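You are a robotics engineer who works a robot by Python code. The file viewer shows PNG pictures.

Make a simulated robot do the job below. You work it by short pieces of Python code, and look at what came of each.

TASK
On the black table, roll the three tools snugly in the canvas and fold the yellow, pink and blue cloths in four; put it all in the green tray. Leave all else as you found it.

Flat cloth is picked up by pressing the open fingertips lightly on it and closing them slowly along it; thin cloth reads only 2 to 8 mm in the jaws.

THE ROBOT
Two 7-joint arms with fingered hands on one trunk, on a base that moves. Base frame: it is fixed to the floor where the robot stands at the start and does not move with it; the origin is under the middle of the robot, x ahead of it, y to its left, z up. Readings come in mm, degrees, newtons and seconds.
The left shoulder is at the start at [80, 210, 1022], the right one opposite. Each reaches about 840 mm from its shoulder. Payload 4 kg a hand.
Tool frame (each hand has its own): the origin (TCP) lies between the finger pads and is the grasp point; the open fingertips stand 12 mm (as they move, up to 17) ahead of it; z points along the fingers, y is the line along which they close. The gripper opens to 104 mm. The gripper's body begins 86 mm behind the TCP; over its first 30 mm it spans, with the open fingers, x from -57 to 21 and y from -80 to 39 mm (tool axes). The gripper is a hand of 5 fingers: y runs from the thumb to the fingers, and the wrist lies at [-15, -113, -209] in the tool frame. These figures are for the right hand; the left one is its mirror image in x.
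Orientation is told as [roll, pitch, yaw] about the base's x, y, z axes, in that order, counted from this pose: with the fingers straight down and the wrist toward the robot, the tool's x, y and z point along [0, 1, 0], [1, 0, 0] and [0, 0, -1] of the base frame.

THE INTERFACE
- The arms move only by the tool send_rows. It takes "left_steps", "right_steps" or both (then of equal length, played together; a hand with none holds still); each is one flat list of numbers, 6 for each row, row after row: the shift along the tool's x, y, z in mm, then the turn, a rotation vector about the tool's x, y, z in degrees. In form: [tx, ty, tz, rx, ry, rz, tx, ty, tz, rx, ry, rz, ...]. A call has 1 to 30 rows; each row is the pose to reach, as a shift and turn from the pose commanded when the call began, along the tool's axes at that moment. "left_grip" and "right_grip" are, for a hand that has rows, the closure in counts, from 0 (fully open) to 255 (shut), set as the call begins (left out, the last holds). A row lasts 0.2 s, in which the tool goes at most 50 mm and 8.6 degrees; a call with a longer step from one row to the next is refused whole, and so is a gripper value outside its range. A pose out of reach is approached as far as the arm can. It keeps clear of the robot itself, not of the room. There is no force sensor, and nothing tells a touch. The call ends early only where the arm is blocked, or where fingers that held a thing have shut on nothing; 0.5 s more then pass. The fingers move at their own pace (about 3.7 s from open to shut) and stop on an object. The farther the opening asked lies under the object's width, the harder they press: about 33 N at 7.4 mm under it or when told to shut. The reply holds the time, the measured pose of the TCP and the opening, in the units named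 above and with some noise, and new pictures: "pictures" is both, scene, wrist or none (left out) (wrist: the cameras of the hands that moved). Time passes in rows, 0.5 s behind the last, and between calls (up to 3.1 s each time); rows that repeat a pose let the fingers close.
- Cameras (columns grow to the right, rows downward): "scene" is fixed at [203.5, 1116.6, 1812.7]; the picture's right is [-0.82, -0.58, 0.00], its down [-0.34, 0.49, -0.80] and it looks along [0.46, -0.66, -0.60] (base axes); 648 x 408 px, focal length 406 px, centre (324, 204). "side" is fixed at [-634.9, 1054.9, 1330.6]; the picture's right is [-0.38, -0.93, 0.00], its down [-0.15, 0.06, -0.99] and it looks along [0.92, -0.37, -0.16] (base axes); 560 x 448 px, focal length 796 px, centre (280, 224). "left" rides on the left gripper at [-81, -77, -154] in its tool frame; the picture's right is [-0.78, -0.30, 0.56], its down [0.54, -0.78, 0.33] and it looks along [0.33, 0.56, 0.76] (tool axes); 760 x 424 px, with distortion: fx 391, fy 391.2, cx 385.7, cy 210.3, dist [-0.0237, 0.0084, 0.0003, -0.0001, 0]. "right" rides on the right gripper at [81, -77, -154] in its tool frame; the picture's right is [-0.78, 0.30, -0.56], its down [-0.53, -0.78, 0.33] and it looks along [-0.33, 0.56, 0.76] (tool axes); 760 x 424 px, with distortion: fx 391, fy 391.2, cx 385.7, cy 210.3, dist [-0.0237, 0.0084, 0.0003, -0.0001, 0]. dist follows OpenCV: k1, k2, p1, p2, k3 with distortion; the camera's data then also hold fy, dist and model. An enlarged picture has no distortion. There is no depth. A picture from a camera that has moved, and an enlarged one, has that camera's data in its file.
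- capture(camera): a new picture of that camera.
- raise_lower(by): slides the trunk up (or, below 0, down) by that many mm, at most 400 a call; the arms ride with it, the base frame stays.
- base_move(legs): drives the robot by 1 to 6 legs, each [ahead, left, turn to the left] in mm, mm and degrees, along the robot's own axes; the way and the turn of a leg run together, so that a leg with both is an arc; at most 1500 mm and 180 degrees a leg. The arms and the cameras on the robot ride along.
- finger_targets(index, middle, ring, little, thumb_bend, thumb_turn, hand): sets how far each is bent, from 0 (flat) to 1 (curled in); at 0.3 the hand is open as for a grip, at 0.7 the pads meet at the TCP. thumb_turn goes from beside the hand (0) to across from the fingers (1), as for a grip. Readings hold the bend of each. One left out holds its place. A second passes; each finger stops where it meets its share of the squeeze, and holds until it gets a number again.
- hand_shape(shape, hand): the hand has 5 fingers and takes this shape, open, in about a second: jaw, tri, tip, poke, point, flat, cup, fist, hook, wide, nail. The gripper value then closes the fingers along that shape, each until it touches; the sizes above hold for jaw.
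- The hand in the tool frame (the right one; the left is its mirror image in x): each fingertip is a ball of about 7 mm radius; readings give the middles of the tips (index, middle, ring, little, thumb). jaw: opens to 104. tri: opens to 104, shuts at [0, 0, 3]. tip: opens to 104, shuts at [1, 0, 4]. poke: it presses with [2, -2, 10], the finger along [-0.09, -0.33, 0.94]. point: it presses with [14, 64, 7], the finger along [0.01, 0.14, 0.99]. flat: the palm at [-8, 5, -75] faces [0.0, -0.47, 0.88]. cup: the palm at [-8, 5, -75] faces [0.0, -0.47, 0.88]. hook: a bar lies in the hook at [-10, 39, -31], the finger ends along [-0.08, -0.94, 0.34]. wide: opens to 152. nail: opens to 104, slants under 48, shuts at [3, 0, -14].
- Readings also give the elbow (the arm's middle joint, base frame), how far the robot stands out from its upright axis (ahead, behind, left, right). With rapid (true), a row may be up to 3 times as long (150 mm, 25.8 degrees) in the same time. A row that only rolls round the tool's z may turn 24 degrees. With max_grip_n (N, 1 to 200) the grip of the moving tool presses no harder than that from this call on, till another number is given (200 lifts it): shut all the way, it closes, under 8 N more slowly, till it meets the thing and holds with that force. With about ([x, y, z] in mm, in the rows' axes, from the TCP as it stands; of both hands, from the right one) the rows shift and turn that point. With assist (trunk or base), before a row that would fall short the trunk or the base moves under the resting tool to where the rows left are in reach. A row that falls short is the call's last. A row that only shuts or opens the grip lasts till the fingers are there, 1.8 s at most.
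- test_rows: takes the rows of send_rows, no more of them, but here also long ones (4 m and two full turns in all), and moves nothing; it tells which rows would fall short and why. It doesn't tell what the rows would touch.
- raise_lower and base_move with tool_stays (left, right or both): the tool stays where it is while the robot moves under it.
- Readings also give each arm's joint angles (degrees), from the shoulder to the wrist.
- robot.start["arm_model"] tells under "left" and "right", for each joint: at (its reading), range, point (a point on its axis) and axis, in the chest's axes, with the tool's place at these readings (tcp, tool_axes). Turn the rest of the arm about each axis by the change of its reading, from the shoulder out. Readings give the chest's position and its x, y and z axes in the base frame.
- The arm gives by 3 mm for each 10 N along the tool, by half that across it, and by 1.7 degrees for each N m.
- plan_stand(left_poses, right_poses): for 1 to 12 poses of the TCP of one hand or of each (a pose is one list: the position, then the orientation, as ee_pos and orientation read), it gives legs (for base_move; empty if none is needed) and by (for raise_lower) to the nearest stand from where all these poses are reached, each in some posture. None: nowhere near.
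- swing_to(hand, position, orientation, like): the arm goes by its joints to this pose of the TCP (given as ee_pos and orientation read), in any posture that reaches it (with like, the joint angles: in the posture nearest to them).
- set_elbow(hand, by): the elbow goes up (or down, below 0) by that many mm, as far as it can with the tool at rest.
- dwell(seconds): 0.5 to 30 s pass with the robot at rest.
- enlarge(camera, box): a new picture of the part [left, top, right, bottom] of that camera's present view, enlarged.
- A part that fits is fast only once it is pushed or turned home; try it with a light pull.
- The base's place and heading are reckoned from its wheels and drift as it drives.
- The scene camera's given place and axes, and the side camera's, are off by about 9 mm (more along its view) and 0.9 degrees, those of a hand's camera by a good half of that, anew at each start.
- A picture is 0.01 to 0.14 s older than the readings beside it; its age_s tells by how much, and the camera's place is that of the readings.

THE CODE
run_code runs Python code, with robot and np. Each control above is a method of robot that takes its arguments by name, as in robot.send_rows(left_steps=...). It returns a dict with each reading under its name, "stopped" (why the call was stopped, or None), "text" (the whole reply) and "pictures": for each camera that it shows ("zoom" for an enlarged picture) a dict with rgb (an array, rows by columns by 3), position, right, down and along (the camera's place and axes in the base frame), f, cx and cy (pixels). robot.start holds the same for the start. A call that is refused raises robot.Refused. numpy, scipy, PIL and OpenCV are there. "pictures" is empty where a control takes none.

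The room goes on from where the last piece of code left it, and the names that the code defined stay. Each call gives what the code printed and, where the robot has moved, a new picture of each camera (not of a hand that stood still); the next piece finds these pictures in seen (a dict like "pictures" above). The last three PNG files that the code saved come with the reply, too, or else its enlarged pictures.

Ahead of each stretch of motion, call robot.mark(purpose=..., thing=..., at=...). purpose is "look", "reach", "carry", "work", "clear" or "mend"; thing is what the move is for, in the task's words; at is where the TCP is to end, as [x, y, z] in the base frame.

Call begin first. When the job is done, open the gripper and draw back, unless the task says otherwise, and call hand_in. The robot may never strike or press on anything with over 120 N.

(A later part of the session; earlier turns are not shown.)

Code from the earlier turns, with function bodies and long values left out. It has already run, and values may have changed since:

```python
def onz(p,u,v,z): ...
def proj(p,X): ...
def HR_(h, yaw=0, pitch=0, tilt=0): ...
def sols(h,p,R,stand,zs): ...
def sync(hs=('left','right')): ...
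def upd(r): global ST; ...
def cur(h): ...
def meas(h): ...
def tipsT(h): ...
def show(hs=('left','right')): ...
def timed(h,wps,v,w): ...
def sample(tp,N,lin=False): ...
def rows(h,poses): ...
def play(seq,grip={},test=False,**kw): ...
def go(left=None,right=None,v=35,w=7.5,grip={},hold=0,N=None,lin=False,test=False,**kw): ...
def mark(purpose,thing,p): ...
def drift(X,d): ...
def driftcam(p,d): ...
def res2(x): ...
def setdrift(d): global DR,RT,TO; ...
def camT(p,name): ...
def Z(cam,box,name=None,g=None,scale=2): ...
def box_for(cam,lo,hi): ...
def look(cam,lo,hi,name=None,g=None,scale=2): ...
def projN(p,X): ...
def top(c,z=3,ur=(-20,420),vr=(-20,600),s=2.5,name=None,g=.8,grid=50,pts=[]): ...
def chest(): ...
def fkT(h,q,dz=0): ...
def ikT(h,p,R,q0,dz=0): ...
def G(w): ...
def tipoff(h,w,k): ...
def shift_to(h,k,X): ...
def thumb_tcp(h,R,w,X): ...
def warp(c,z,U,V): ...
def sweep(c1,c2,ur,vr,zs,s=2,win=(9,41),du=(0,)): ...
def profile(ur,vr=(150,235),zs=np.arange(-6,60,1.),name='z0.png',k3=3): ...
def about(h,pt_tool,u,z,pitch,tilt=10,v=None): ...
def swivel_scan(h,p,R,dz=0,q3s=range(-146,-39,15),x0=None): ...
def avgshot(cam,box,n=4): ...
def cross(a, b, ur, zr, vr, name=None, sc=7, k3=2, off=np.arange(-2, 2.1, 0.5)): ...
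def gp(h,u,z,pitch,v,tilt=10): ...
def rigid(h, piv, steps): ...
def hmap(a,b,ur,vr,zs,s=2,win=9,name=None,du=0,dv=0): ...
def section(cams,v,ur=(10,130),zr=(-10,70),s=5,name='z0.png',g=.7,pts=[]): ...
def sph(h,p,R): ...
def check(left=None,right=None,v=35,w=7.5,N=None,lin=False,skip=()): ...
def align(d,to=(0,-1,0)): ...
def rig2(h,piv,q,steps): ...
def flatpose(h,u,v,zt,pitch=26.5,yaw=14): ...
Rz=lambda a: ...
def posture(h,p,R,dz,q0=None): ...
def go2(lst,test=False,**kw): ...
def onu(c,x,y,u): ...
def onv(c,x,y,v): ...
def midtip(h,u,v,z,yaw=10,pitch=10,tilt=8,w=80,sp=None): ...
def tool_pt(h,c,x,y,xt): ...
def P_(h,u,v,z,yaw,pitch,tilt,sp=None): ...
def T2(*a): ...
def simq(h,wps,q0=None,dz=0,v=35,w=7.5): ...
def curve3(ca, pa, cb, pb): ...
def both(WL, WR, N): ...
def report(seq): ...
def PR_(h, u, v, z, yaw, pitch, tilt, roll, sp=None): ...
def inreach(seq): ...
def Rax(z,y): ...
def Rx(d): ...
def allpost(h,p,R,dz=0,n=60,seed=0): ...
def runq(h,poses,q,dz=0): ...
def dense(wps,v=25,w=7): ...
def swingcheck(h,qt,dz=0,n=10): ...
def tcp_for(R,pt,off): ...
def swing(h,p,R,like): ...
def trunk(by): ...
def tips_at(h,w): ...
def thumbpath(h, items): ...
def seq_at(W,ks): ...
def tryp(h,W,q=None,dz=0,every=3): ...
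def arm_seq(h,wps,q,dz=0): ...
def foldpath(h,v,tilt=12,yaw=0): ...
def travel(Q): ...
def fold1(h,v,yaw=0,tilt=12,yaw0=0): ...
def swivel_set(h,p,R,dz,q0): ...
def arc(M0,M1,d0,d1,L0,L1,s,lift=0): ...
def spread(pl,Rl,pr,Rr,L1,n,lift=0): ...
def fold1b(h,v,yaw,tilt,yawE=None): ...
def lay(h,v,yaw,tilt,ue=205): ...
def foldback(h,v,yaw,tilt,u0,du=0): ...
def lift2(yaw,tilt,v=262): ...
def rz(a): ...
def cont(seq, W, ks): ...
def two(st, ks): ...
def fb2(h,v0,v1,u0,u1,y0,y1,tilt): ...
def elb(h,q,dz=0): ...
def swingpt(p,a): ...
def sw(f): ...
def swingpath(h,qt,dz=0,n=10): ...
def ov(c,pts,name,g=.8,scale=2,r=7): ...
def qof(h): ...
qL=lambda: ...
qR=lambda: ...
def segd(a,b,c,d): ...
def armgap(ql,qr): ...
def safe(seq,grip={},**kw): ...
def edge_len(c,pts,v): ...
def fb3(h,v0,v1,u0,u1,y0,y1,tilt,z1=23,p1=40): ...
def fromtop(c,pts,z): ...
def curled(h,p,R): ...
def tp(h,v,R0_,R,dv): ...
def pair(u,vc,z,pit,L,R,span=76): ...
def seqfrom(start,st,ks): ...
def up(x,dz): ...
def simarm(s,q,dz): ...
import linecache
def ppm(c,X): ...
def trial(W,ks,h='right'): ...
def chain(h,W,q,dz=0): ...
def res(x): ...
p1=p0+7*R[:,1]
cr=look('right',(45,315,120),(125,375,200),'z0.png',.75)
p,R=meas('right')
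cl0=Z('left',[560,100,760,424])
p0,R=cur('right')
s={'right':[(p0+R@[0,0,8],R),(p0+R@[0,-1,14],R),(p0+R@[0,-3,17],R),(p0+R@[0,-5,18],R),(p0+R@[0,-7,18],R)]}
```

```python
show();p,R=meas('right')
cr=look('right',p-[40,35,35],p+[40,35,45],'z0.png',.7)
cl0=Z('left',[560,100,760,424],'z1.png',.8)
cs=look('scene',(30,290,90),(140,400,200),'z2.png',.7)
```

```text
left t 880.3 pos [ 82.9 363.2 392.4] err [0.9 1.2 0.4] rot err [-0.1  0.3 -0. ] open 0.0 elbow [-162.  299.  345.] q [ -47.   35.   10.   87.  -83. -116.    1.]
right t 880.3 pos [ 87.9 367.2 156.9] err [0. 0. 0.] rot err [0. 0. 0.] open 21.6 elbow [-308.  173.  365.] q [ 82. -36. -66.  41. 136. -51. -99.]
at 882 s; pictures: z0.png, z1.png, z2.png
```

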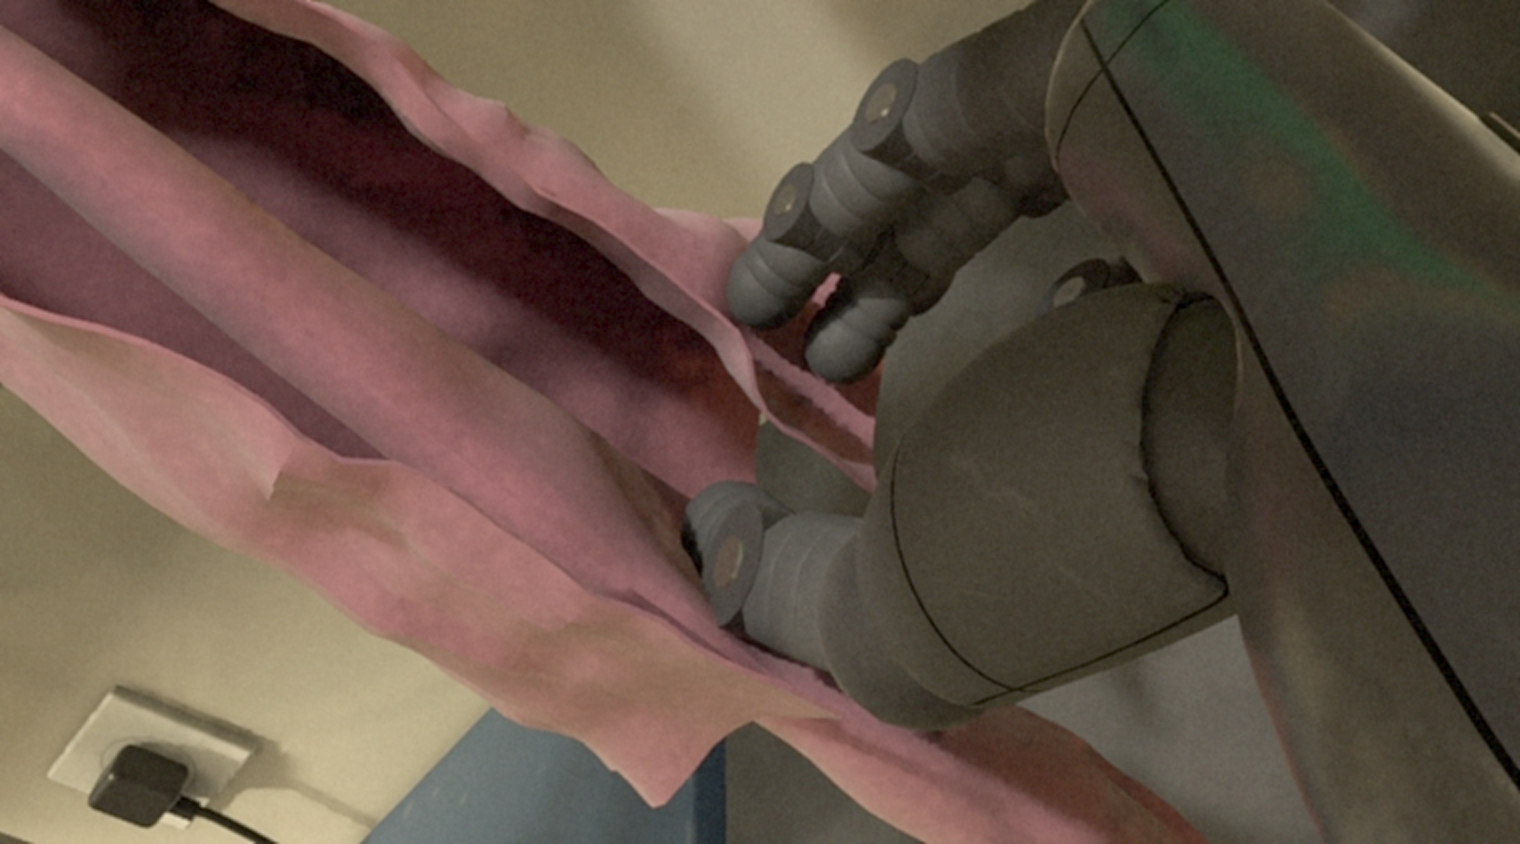

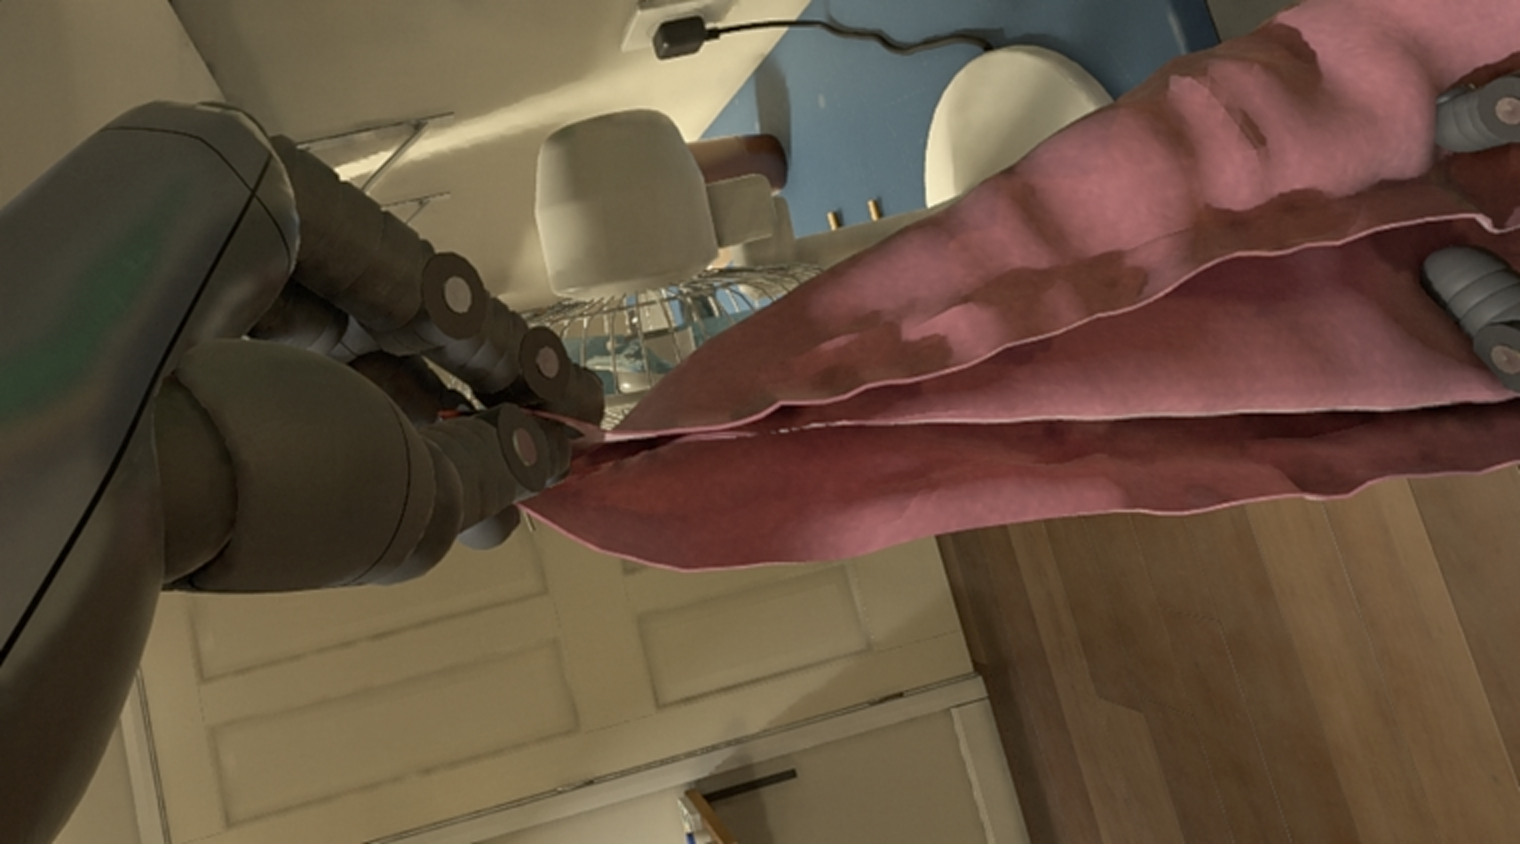

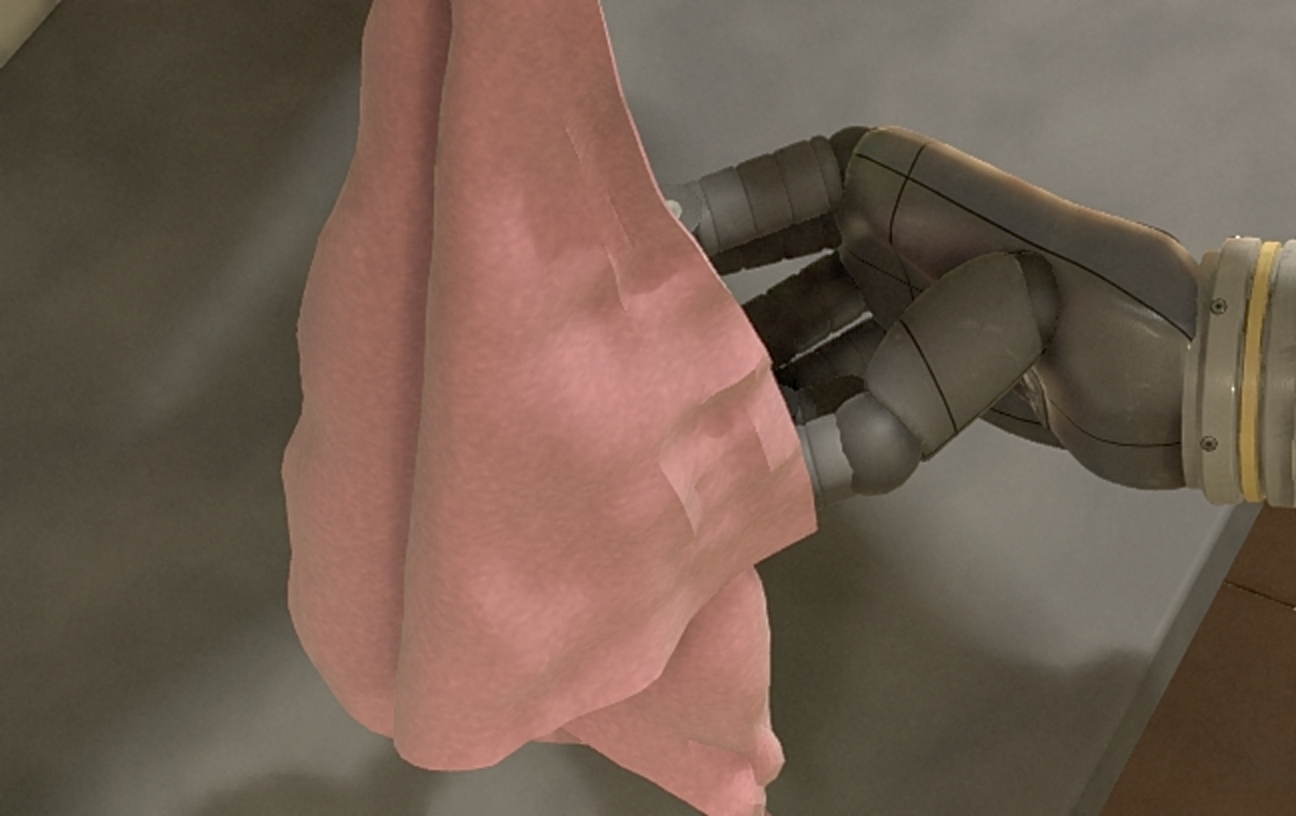

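```python
for x in curve3(cl0,[(1280,253),(1350,240),(1410,222),(1470,215),(1497,230),(1515,229)],cr,[(300,5),(380,40),(450,110),(530,185),(620,235),(690,295),(740,335),(755,395),(800,435),(850,475),(875,492)]): print(x,(R.T@(np.array(x[:3])-p)).round(1))
def onTool(c,x,y,ax,val,p,R):
    o=c['position'];d=onz(c,x/2,y/2,p[2])-o;t=(val-R[:,ax]@(o-p))/(R[:,ax]@d);return (R.T@(o+t*d-p)).round(1)
for y in(-4,0,4): print(y,onTool(cr,875,492,1,y,p,R),onTool(cr,800,435,1,y,p,R))
for y in(8,14): print('lower hem',y,onTool(cr,875,420,1,y,p,R),onTool(cr,880,365,1,y+8,p,R))
```

```text
[89.3, 354.0, 229.5, 0.0] [ 72.6   8.8 -10.2]
[88.6, 357.8, 209.5, 0.1] [52.6  6.  -7.4]
[89.4, 357.2, 195.2, 0.1] [38.3  6.9 -7.5]
[87.9, 358.8, 179.3, 0.0] [22.4  4.7 -7. ]
[83.5, 357.1, 176.3, 0.0] [ 19.4   2.  -10.9]
[82.7, 364.6, 163.0, 0.0] [ 6.1 -2.9 -5.1]
-4 [-20.5  -4.   -0.7] [-2.1 -4.  -4.3]
0 [-25.8  -0.    7.8] [-6.4 -0.   3.9]
4 [-31.1   4.   16.2] [-10.7   4.   12.1]
lower hem 8 [-17.3   8.    0.6] [-13.5  16.   -2. ]
lower hem 14 [-24.   14.   11.6] [-19.3  22.    7.8]
at 882 s; pictures: none, as the robot has not moved
```

```python
p0,R=cur('right')
safe({'right':[(p0+R@[0,6,3],R),(p0+R@[0,10,7],R)]})
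play({'right':[cur('right')]},{'right':255},max_grip_n=20)
show(['right']);p,R=meas('right')
cr=look('right',p-[40,35,35],p+[40,35,45],'z0.png',.7)
cl0=Z('left',[560,100,760,424],'z1.png',.8)
cs=look('scene',(30,290,90),(140,400,200),'z2.png',.7)
```

```text
right t 885.0 pos [100.3 366.3 157.3] err [ 0.1 -1.2  0.4] rot err [ 0.  -0.   0.1] open 0.0 elbow [-298.  174.  365.] q [ 85. -36. -68.  40. 134. -51. -98.]
at 886 s; pictures: scene, right, side, z0.png, z1.png, z2.png
```

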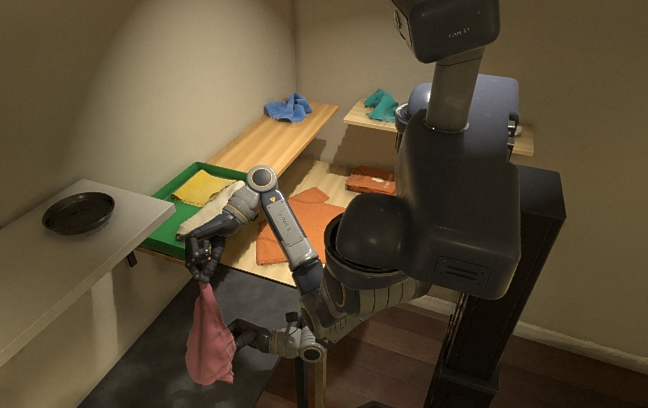

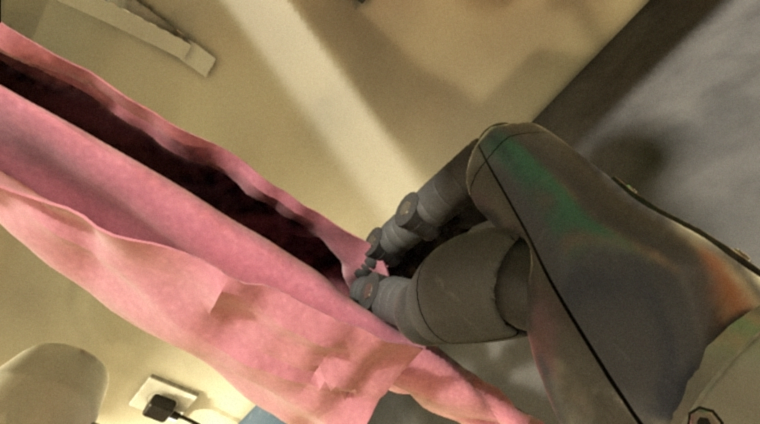

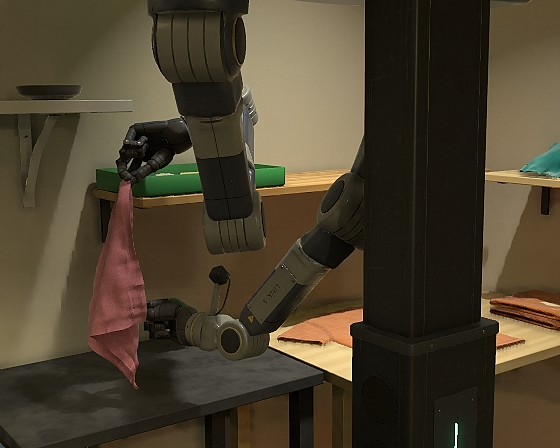

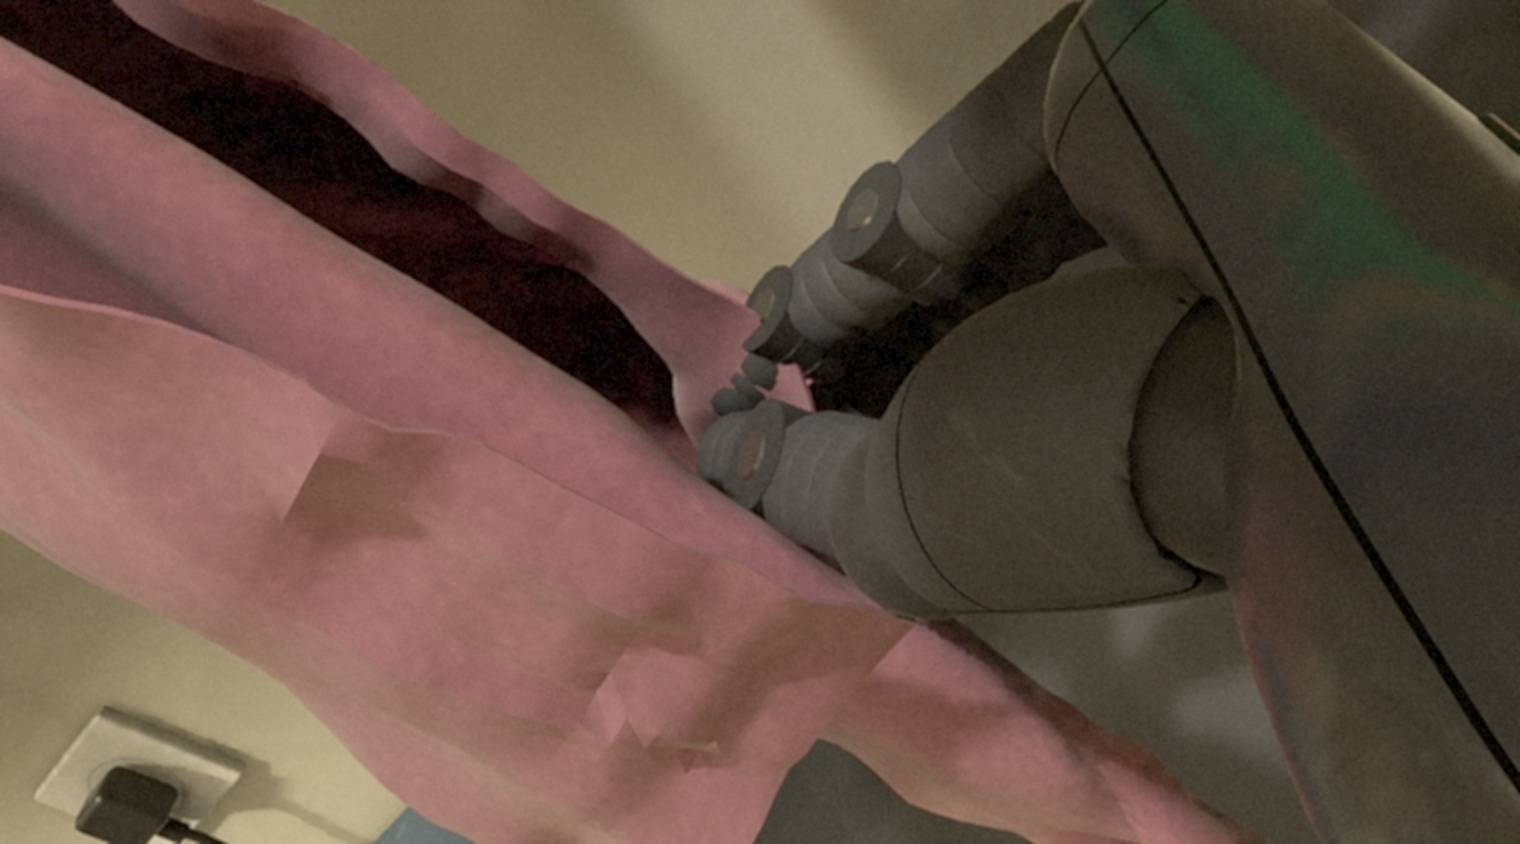

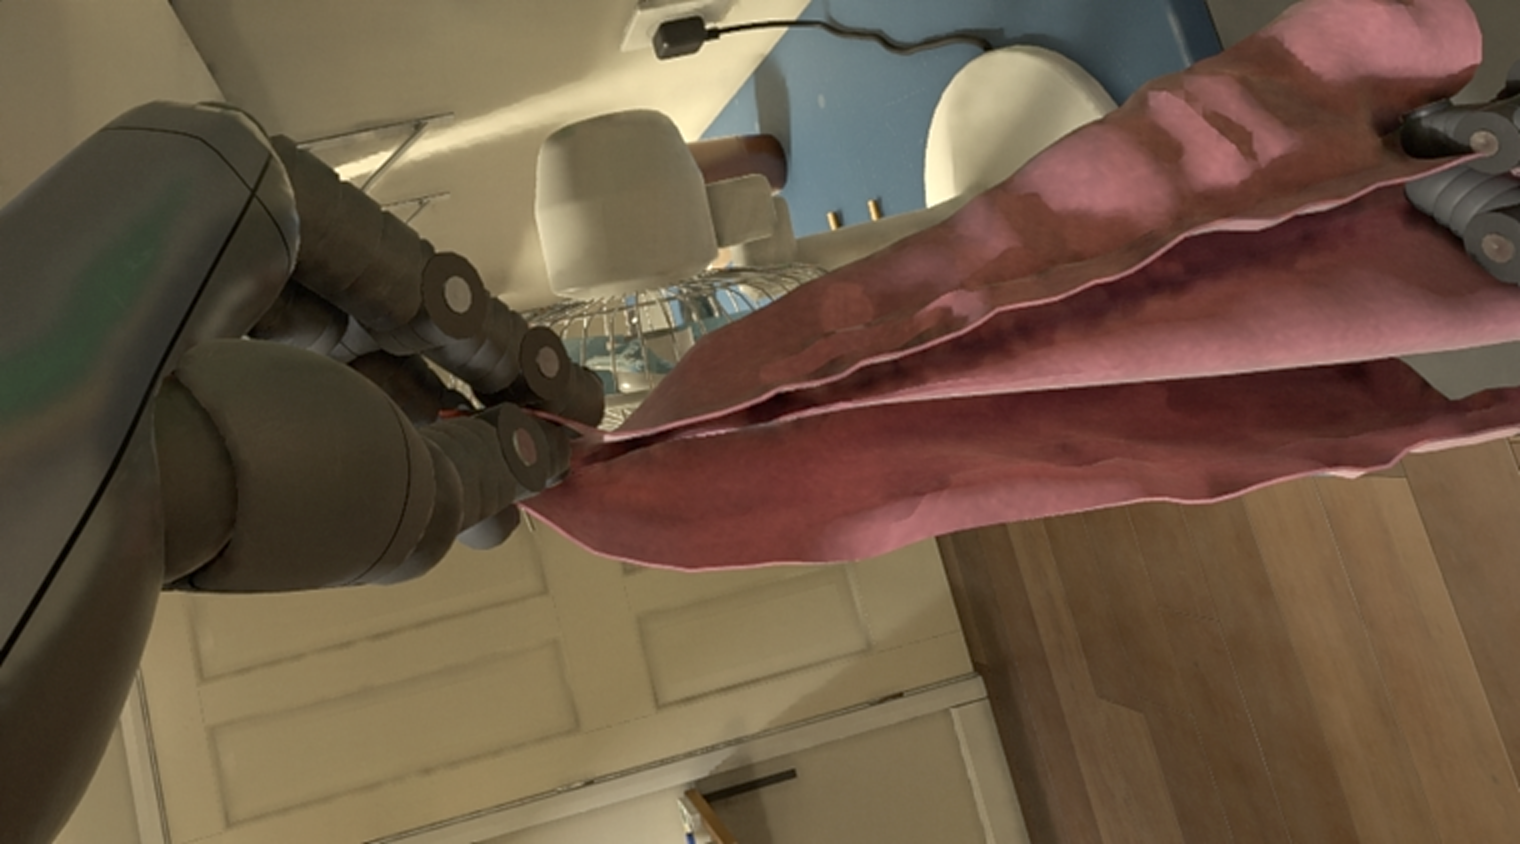

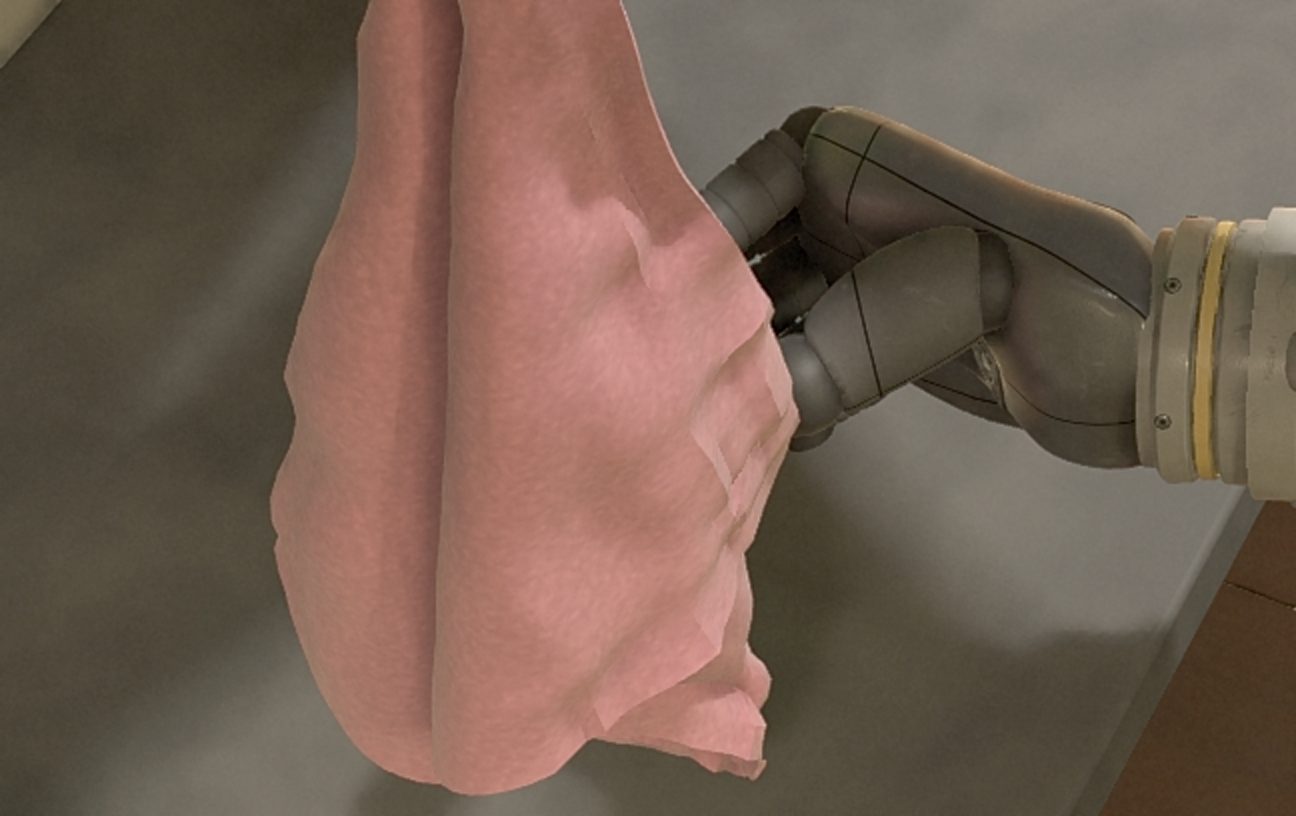

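```python
RLs=HR_('left',-6,14,12);RRs=HR_('right',14,14,27)
st=[(P_('left',84,375,392,-24,8,-48),P_('right',96,320,168,-22,1,88)),
    (P_('left',80,392,390,-20,12,-33),P_('right',85,268,198,-10,3,80)),
    (P_('left',66,405,383,-16,14,-16),P_('right',62,225,241,2,7,62)),
    (P_('left',42,413,350,-10,14,0),P_('right',36,196,277,10,11,43)),
    ((np.array([15,411,302.]),RLs),(np.array([15,181,298.]),RRs)),
    ((np.array([-42,411,282.]),RLs),(np.array([-42,180,282.]),RRs))]
seq=two(st,[4,8,12,16,20,25]);report(seq);simarm(seq,{'left':qL(),'right':qR()},0)
mark('work','pink cloth: spread it between the hands',(-42,295,282))
safe(seq);show()
cs=look('scene',(-80,140,0),(40,450,320),'z0.png',.7)
cd=look('side',(-80,140,0),(40,450,320),'z1.png',.7)
```

```text
rows 25 span 228 235 {'lupper': (41, 1, 6)}
   left (2, np.float64(0.0), 219, 9) [-22. -54.  22. 140.  15. -36.  18.] [-503.  500.  440.]
   right (14, np.float64(0.0), 74, 12) [ 20. -41. -24. 133.  28. -55. -23.] [-462.   56.  387.]
left t 891.4 pos [-42.8 411.7 283.1] err [-0.8  0.7  1.1] rot err [-0.   0.2  0.1] open 0.0 elbow [-499.  522.  445.] q [-27. -55.  23. 140.  11. -36.  25.]
right t 891.4 pos [-42.9 179.4 282.4] err [-0.9 -0.6  0.4] rot err [ 0.2  0.  -0.1] open 0.0 elbow [-463.   30.  381.] q [ 13. -39. -20. 133.  28. -52. -18.]
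at 892 s; pictures: scene, right, left, side, z0.png, z1.png
```

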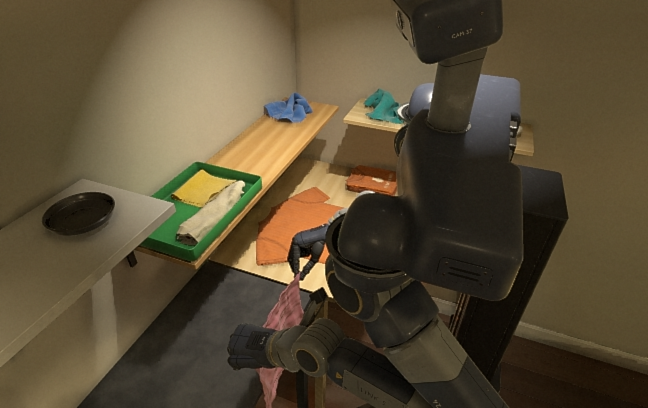

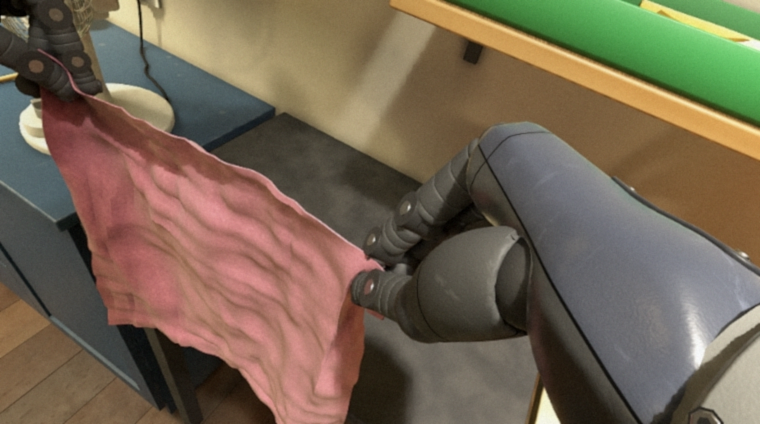

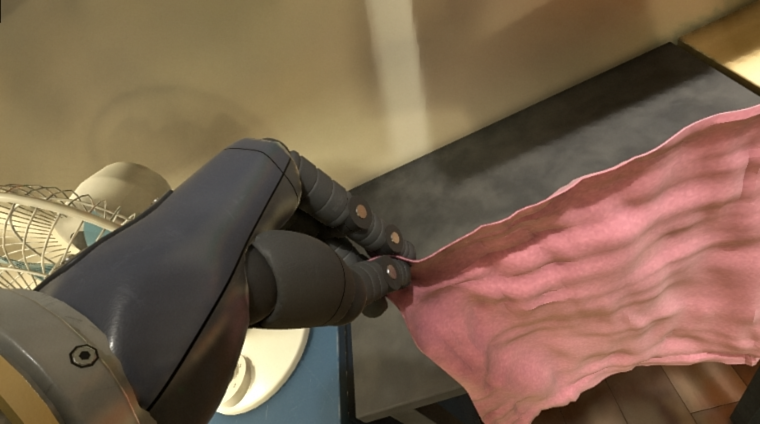

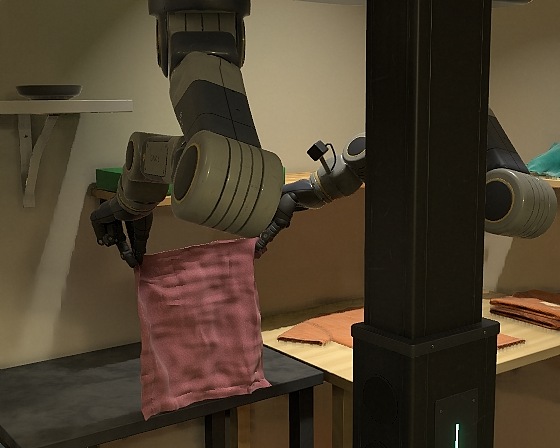

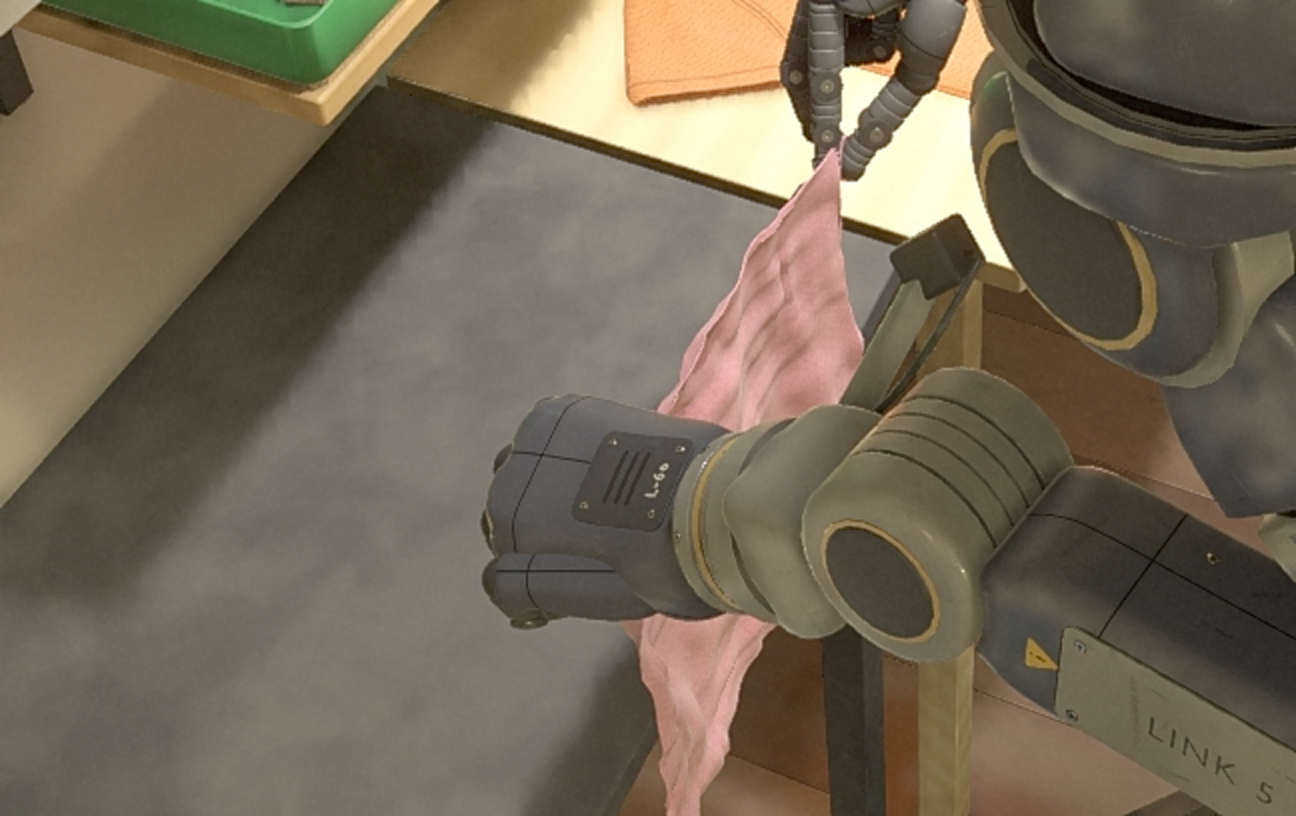

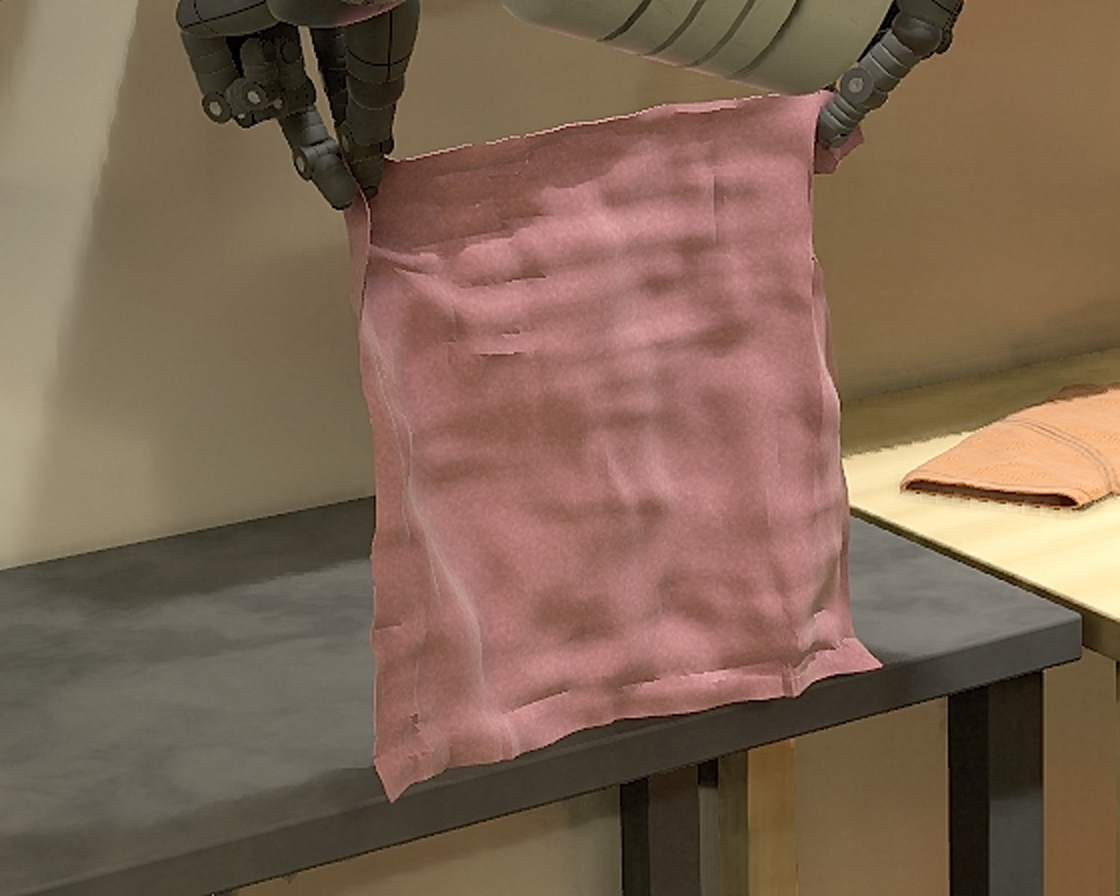

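```python
for n,(x,y) in dict(bl=(392,802),br=(882,667),tl=(390,160),tr=(825,92),tm=(600,120),bm=(640,712)).items(): print(n,onu(cd,x/2,y/2,-42).round())
pr_=meas('right')[0];pl=meas('left')[0]
cd1=look('side',pr_-[30,40,90],pr_+[30,50,35],'z0.png',.7)
cr=look('right',pr_-[40,30,100],pr_+[40,60,30],'z1.png',.7)
cd2=look('side',pl-[30,50,90],pl+[30,40,35],'z2.png',.7)
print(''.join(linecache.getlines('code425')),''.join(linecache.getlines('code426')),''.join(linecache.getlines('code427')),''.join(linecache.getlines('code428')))
```

```text
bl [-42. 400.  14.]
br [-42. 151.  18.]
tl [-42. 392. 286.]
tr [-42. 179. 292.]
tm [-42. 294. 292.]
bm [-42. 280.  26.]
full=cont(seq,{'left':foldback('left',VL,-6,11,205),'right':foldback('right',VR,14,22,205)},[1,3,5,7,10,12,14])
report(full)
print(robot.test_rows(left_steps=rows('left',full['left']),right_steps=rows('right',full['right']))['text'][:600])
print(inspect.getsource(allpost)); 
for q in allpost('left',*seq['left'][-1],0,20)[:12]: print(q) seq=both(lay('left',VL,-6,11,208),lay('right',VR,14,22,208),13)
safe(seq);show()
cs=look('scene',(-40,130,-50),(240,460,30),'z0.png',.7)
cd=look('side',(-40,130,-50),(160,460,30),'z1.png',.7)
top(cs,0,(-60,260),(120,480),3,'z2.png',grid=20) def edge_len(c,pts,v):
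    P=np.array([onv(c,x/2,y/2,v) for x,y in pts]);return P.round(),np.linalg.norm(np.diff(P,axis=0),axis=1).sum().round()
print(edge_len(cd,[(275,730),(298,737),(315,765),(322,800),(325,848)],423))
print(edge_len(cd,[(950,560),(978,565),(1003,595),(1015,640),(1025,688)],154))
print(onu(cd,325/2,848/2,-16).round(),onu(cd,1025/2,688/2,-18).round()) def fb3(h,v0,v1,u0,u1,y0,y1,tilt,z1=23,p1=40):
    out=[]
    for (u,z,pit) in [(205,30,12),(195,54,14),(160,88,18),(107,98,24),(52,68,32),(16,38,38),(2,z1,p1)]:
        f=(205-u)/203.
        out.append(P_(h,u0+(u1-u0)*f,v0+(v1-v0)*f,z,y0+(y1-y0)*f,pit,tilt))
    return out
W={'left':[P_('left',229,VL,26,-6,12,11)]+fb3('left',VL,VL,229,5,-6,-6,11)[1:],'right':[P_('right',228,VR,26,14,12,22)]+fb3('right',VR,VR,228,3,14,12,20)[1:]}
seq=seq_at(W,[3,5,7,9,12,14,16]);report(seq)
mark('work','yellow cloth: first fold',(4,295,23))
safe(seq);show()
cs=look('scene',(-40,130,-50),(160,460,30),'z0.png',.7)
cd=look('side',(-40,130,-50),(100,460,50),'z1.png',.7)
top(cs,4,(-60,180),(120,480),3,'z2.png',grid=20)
at 894 s; pictures: z0.png, z1.png, z2.png
```

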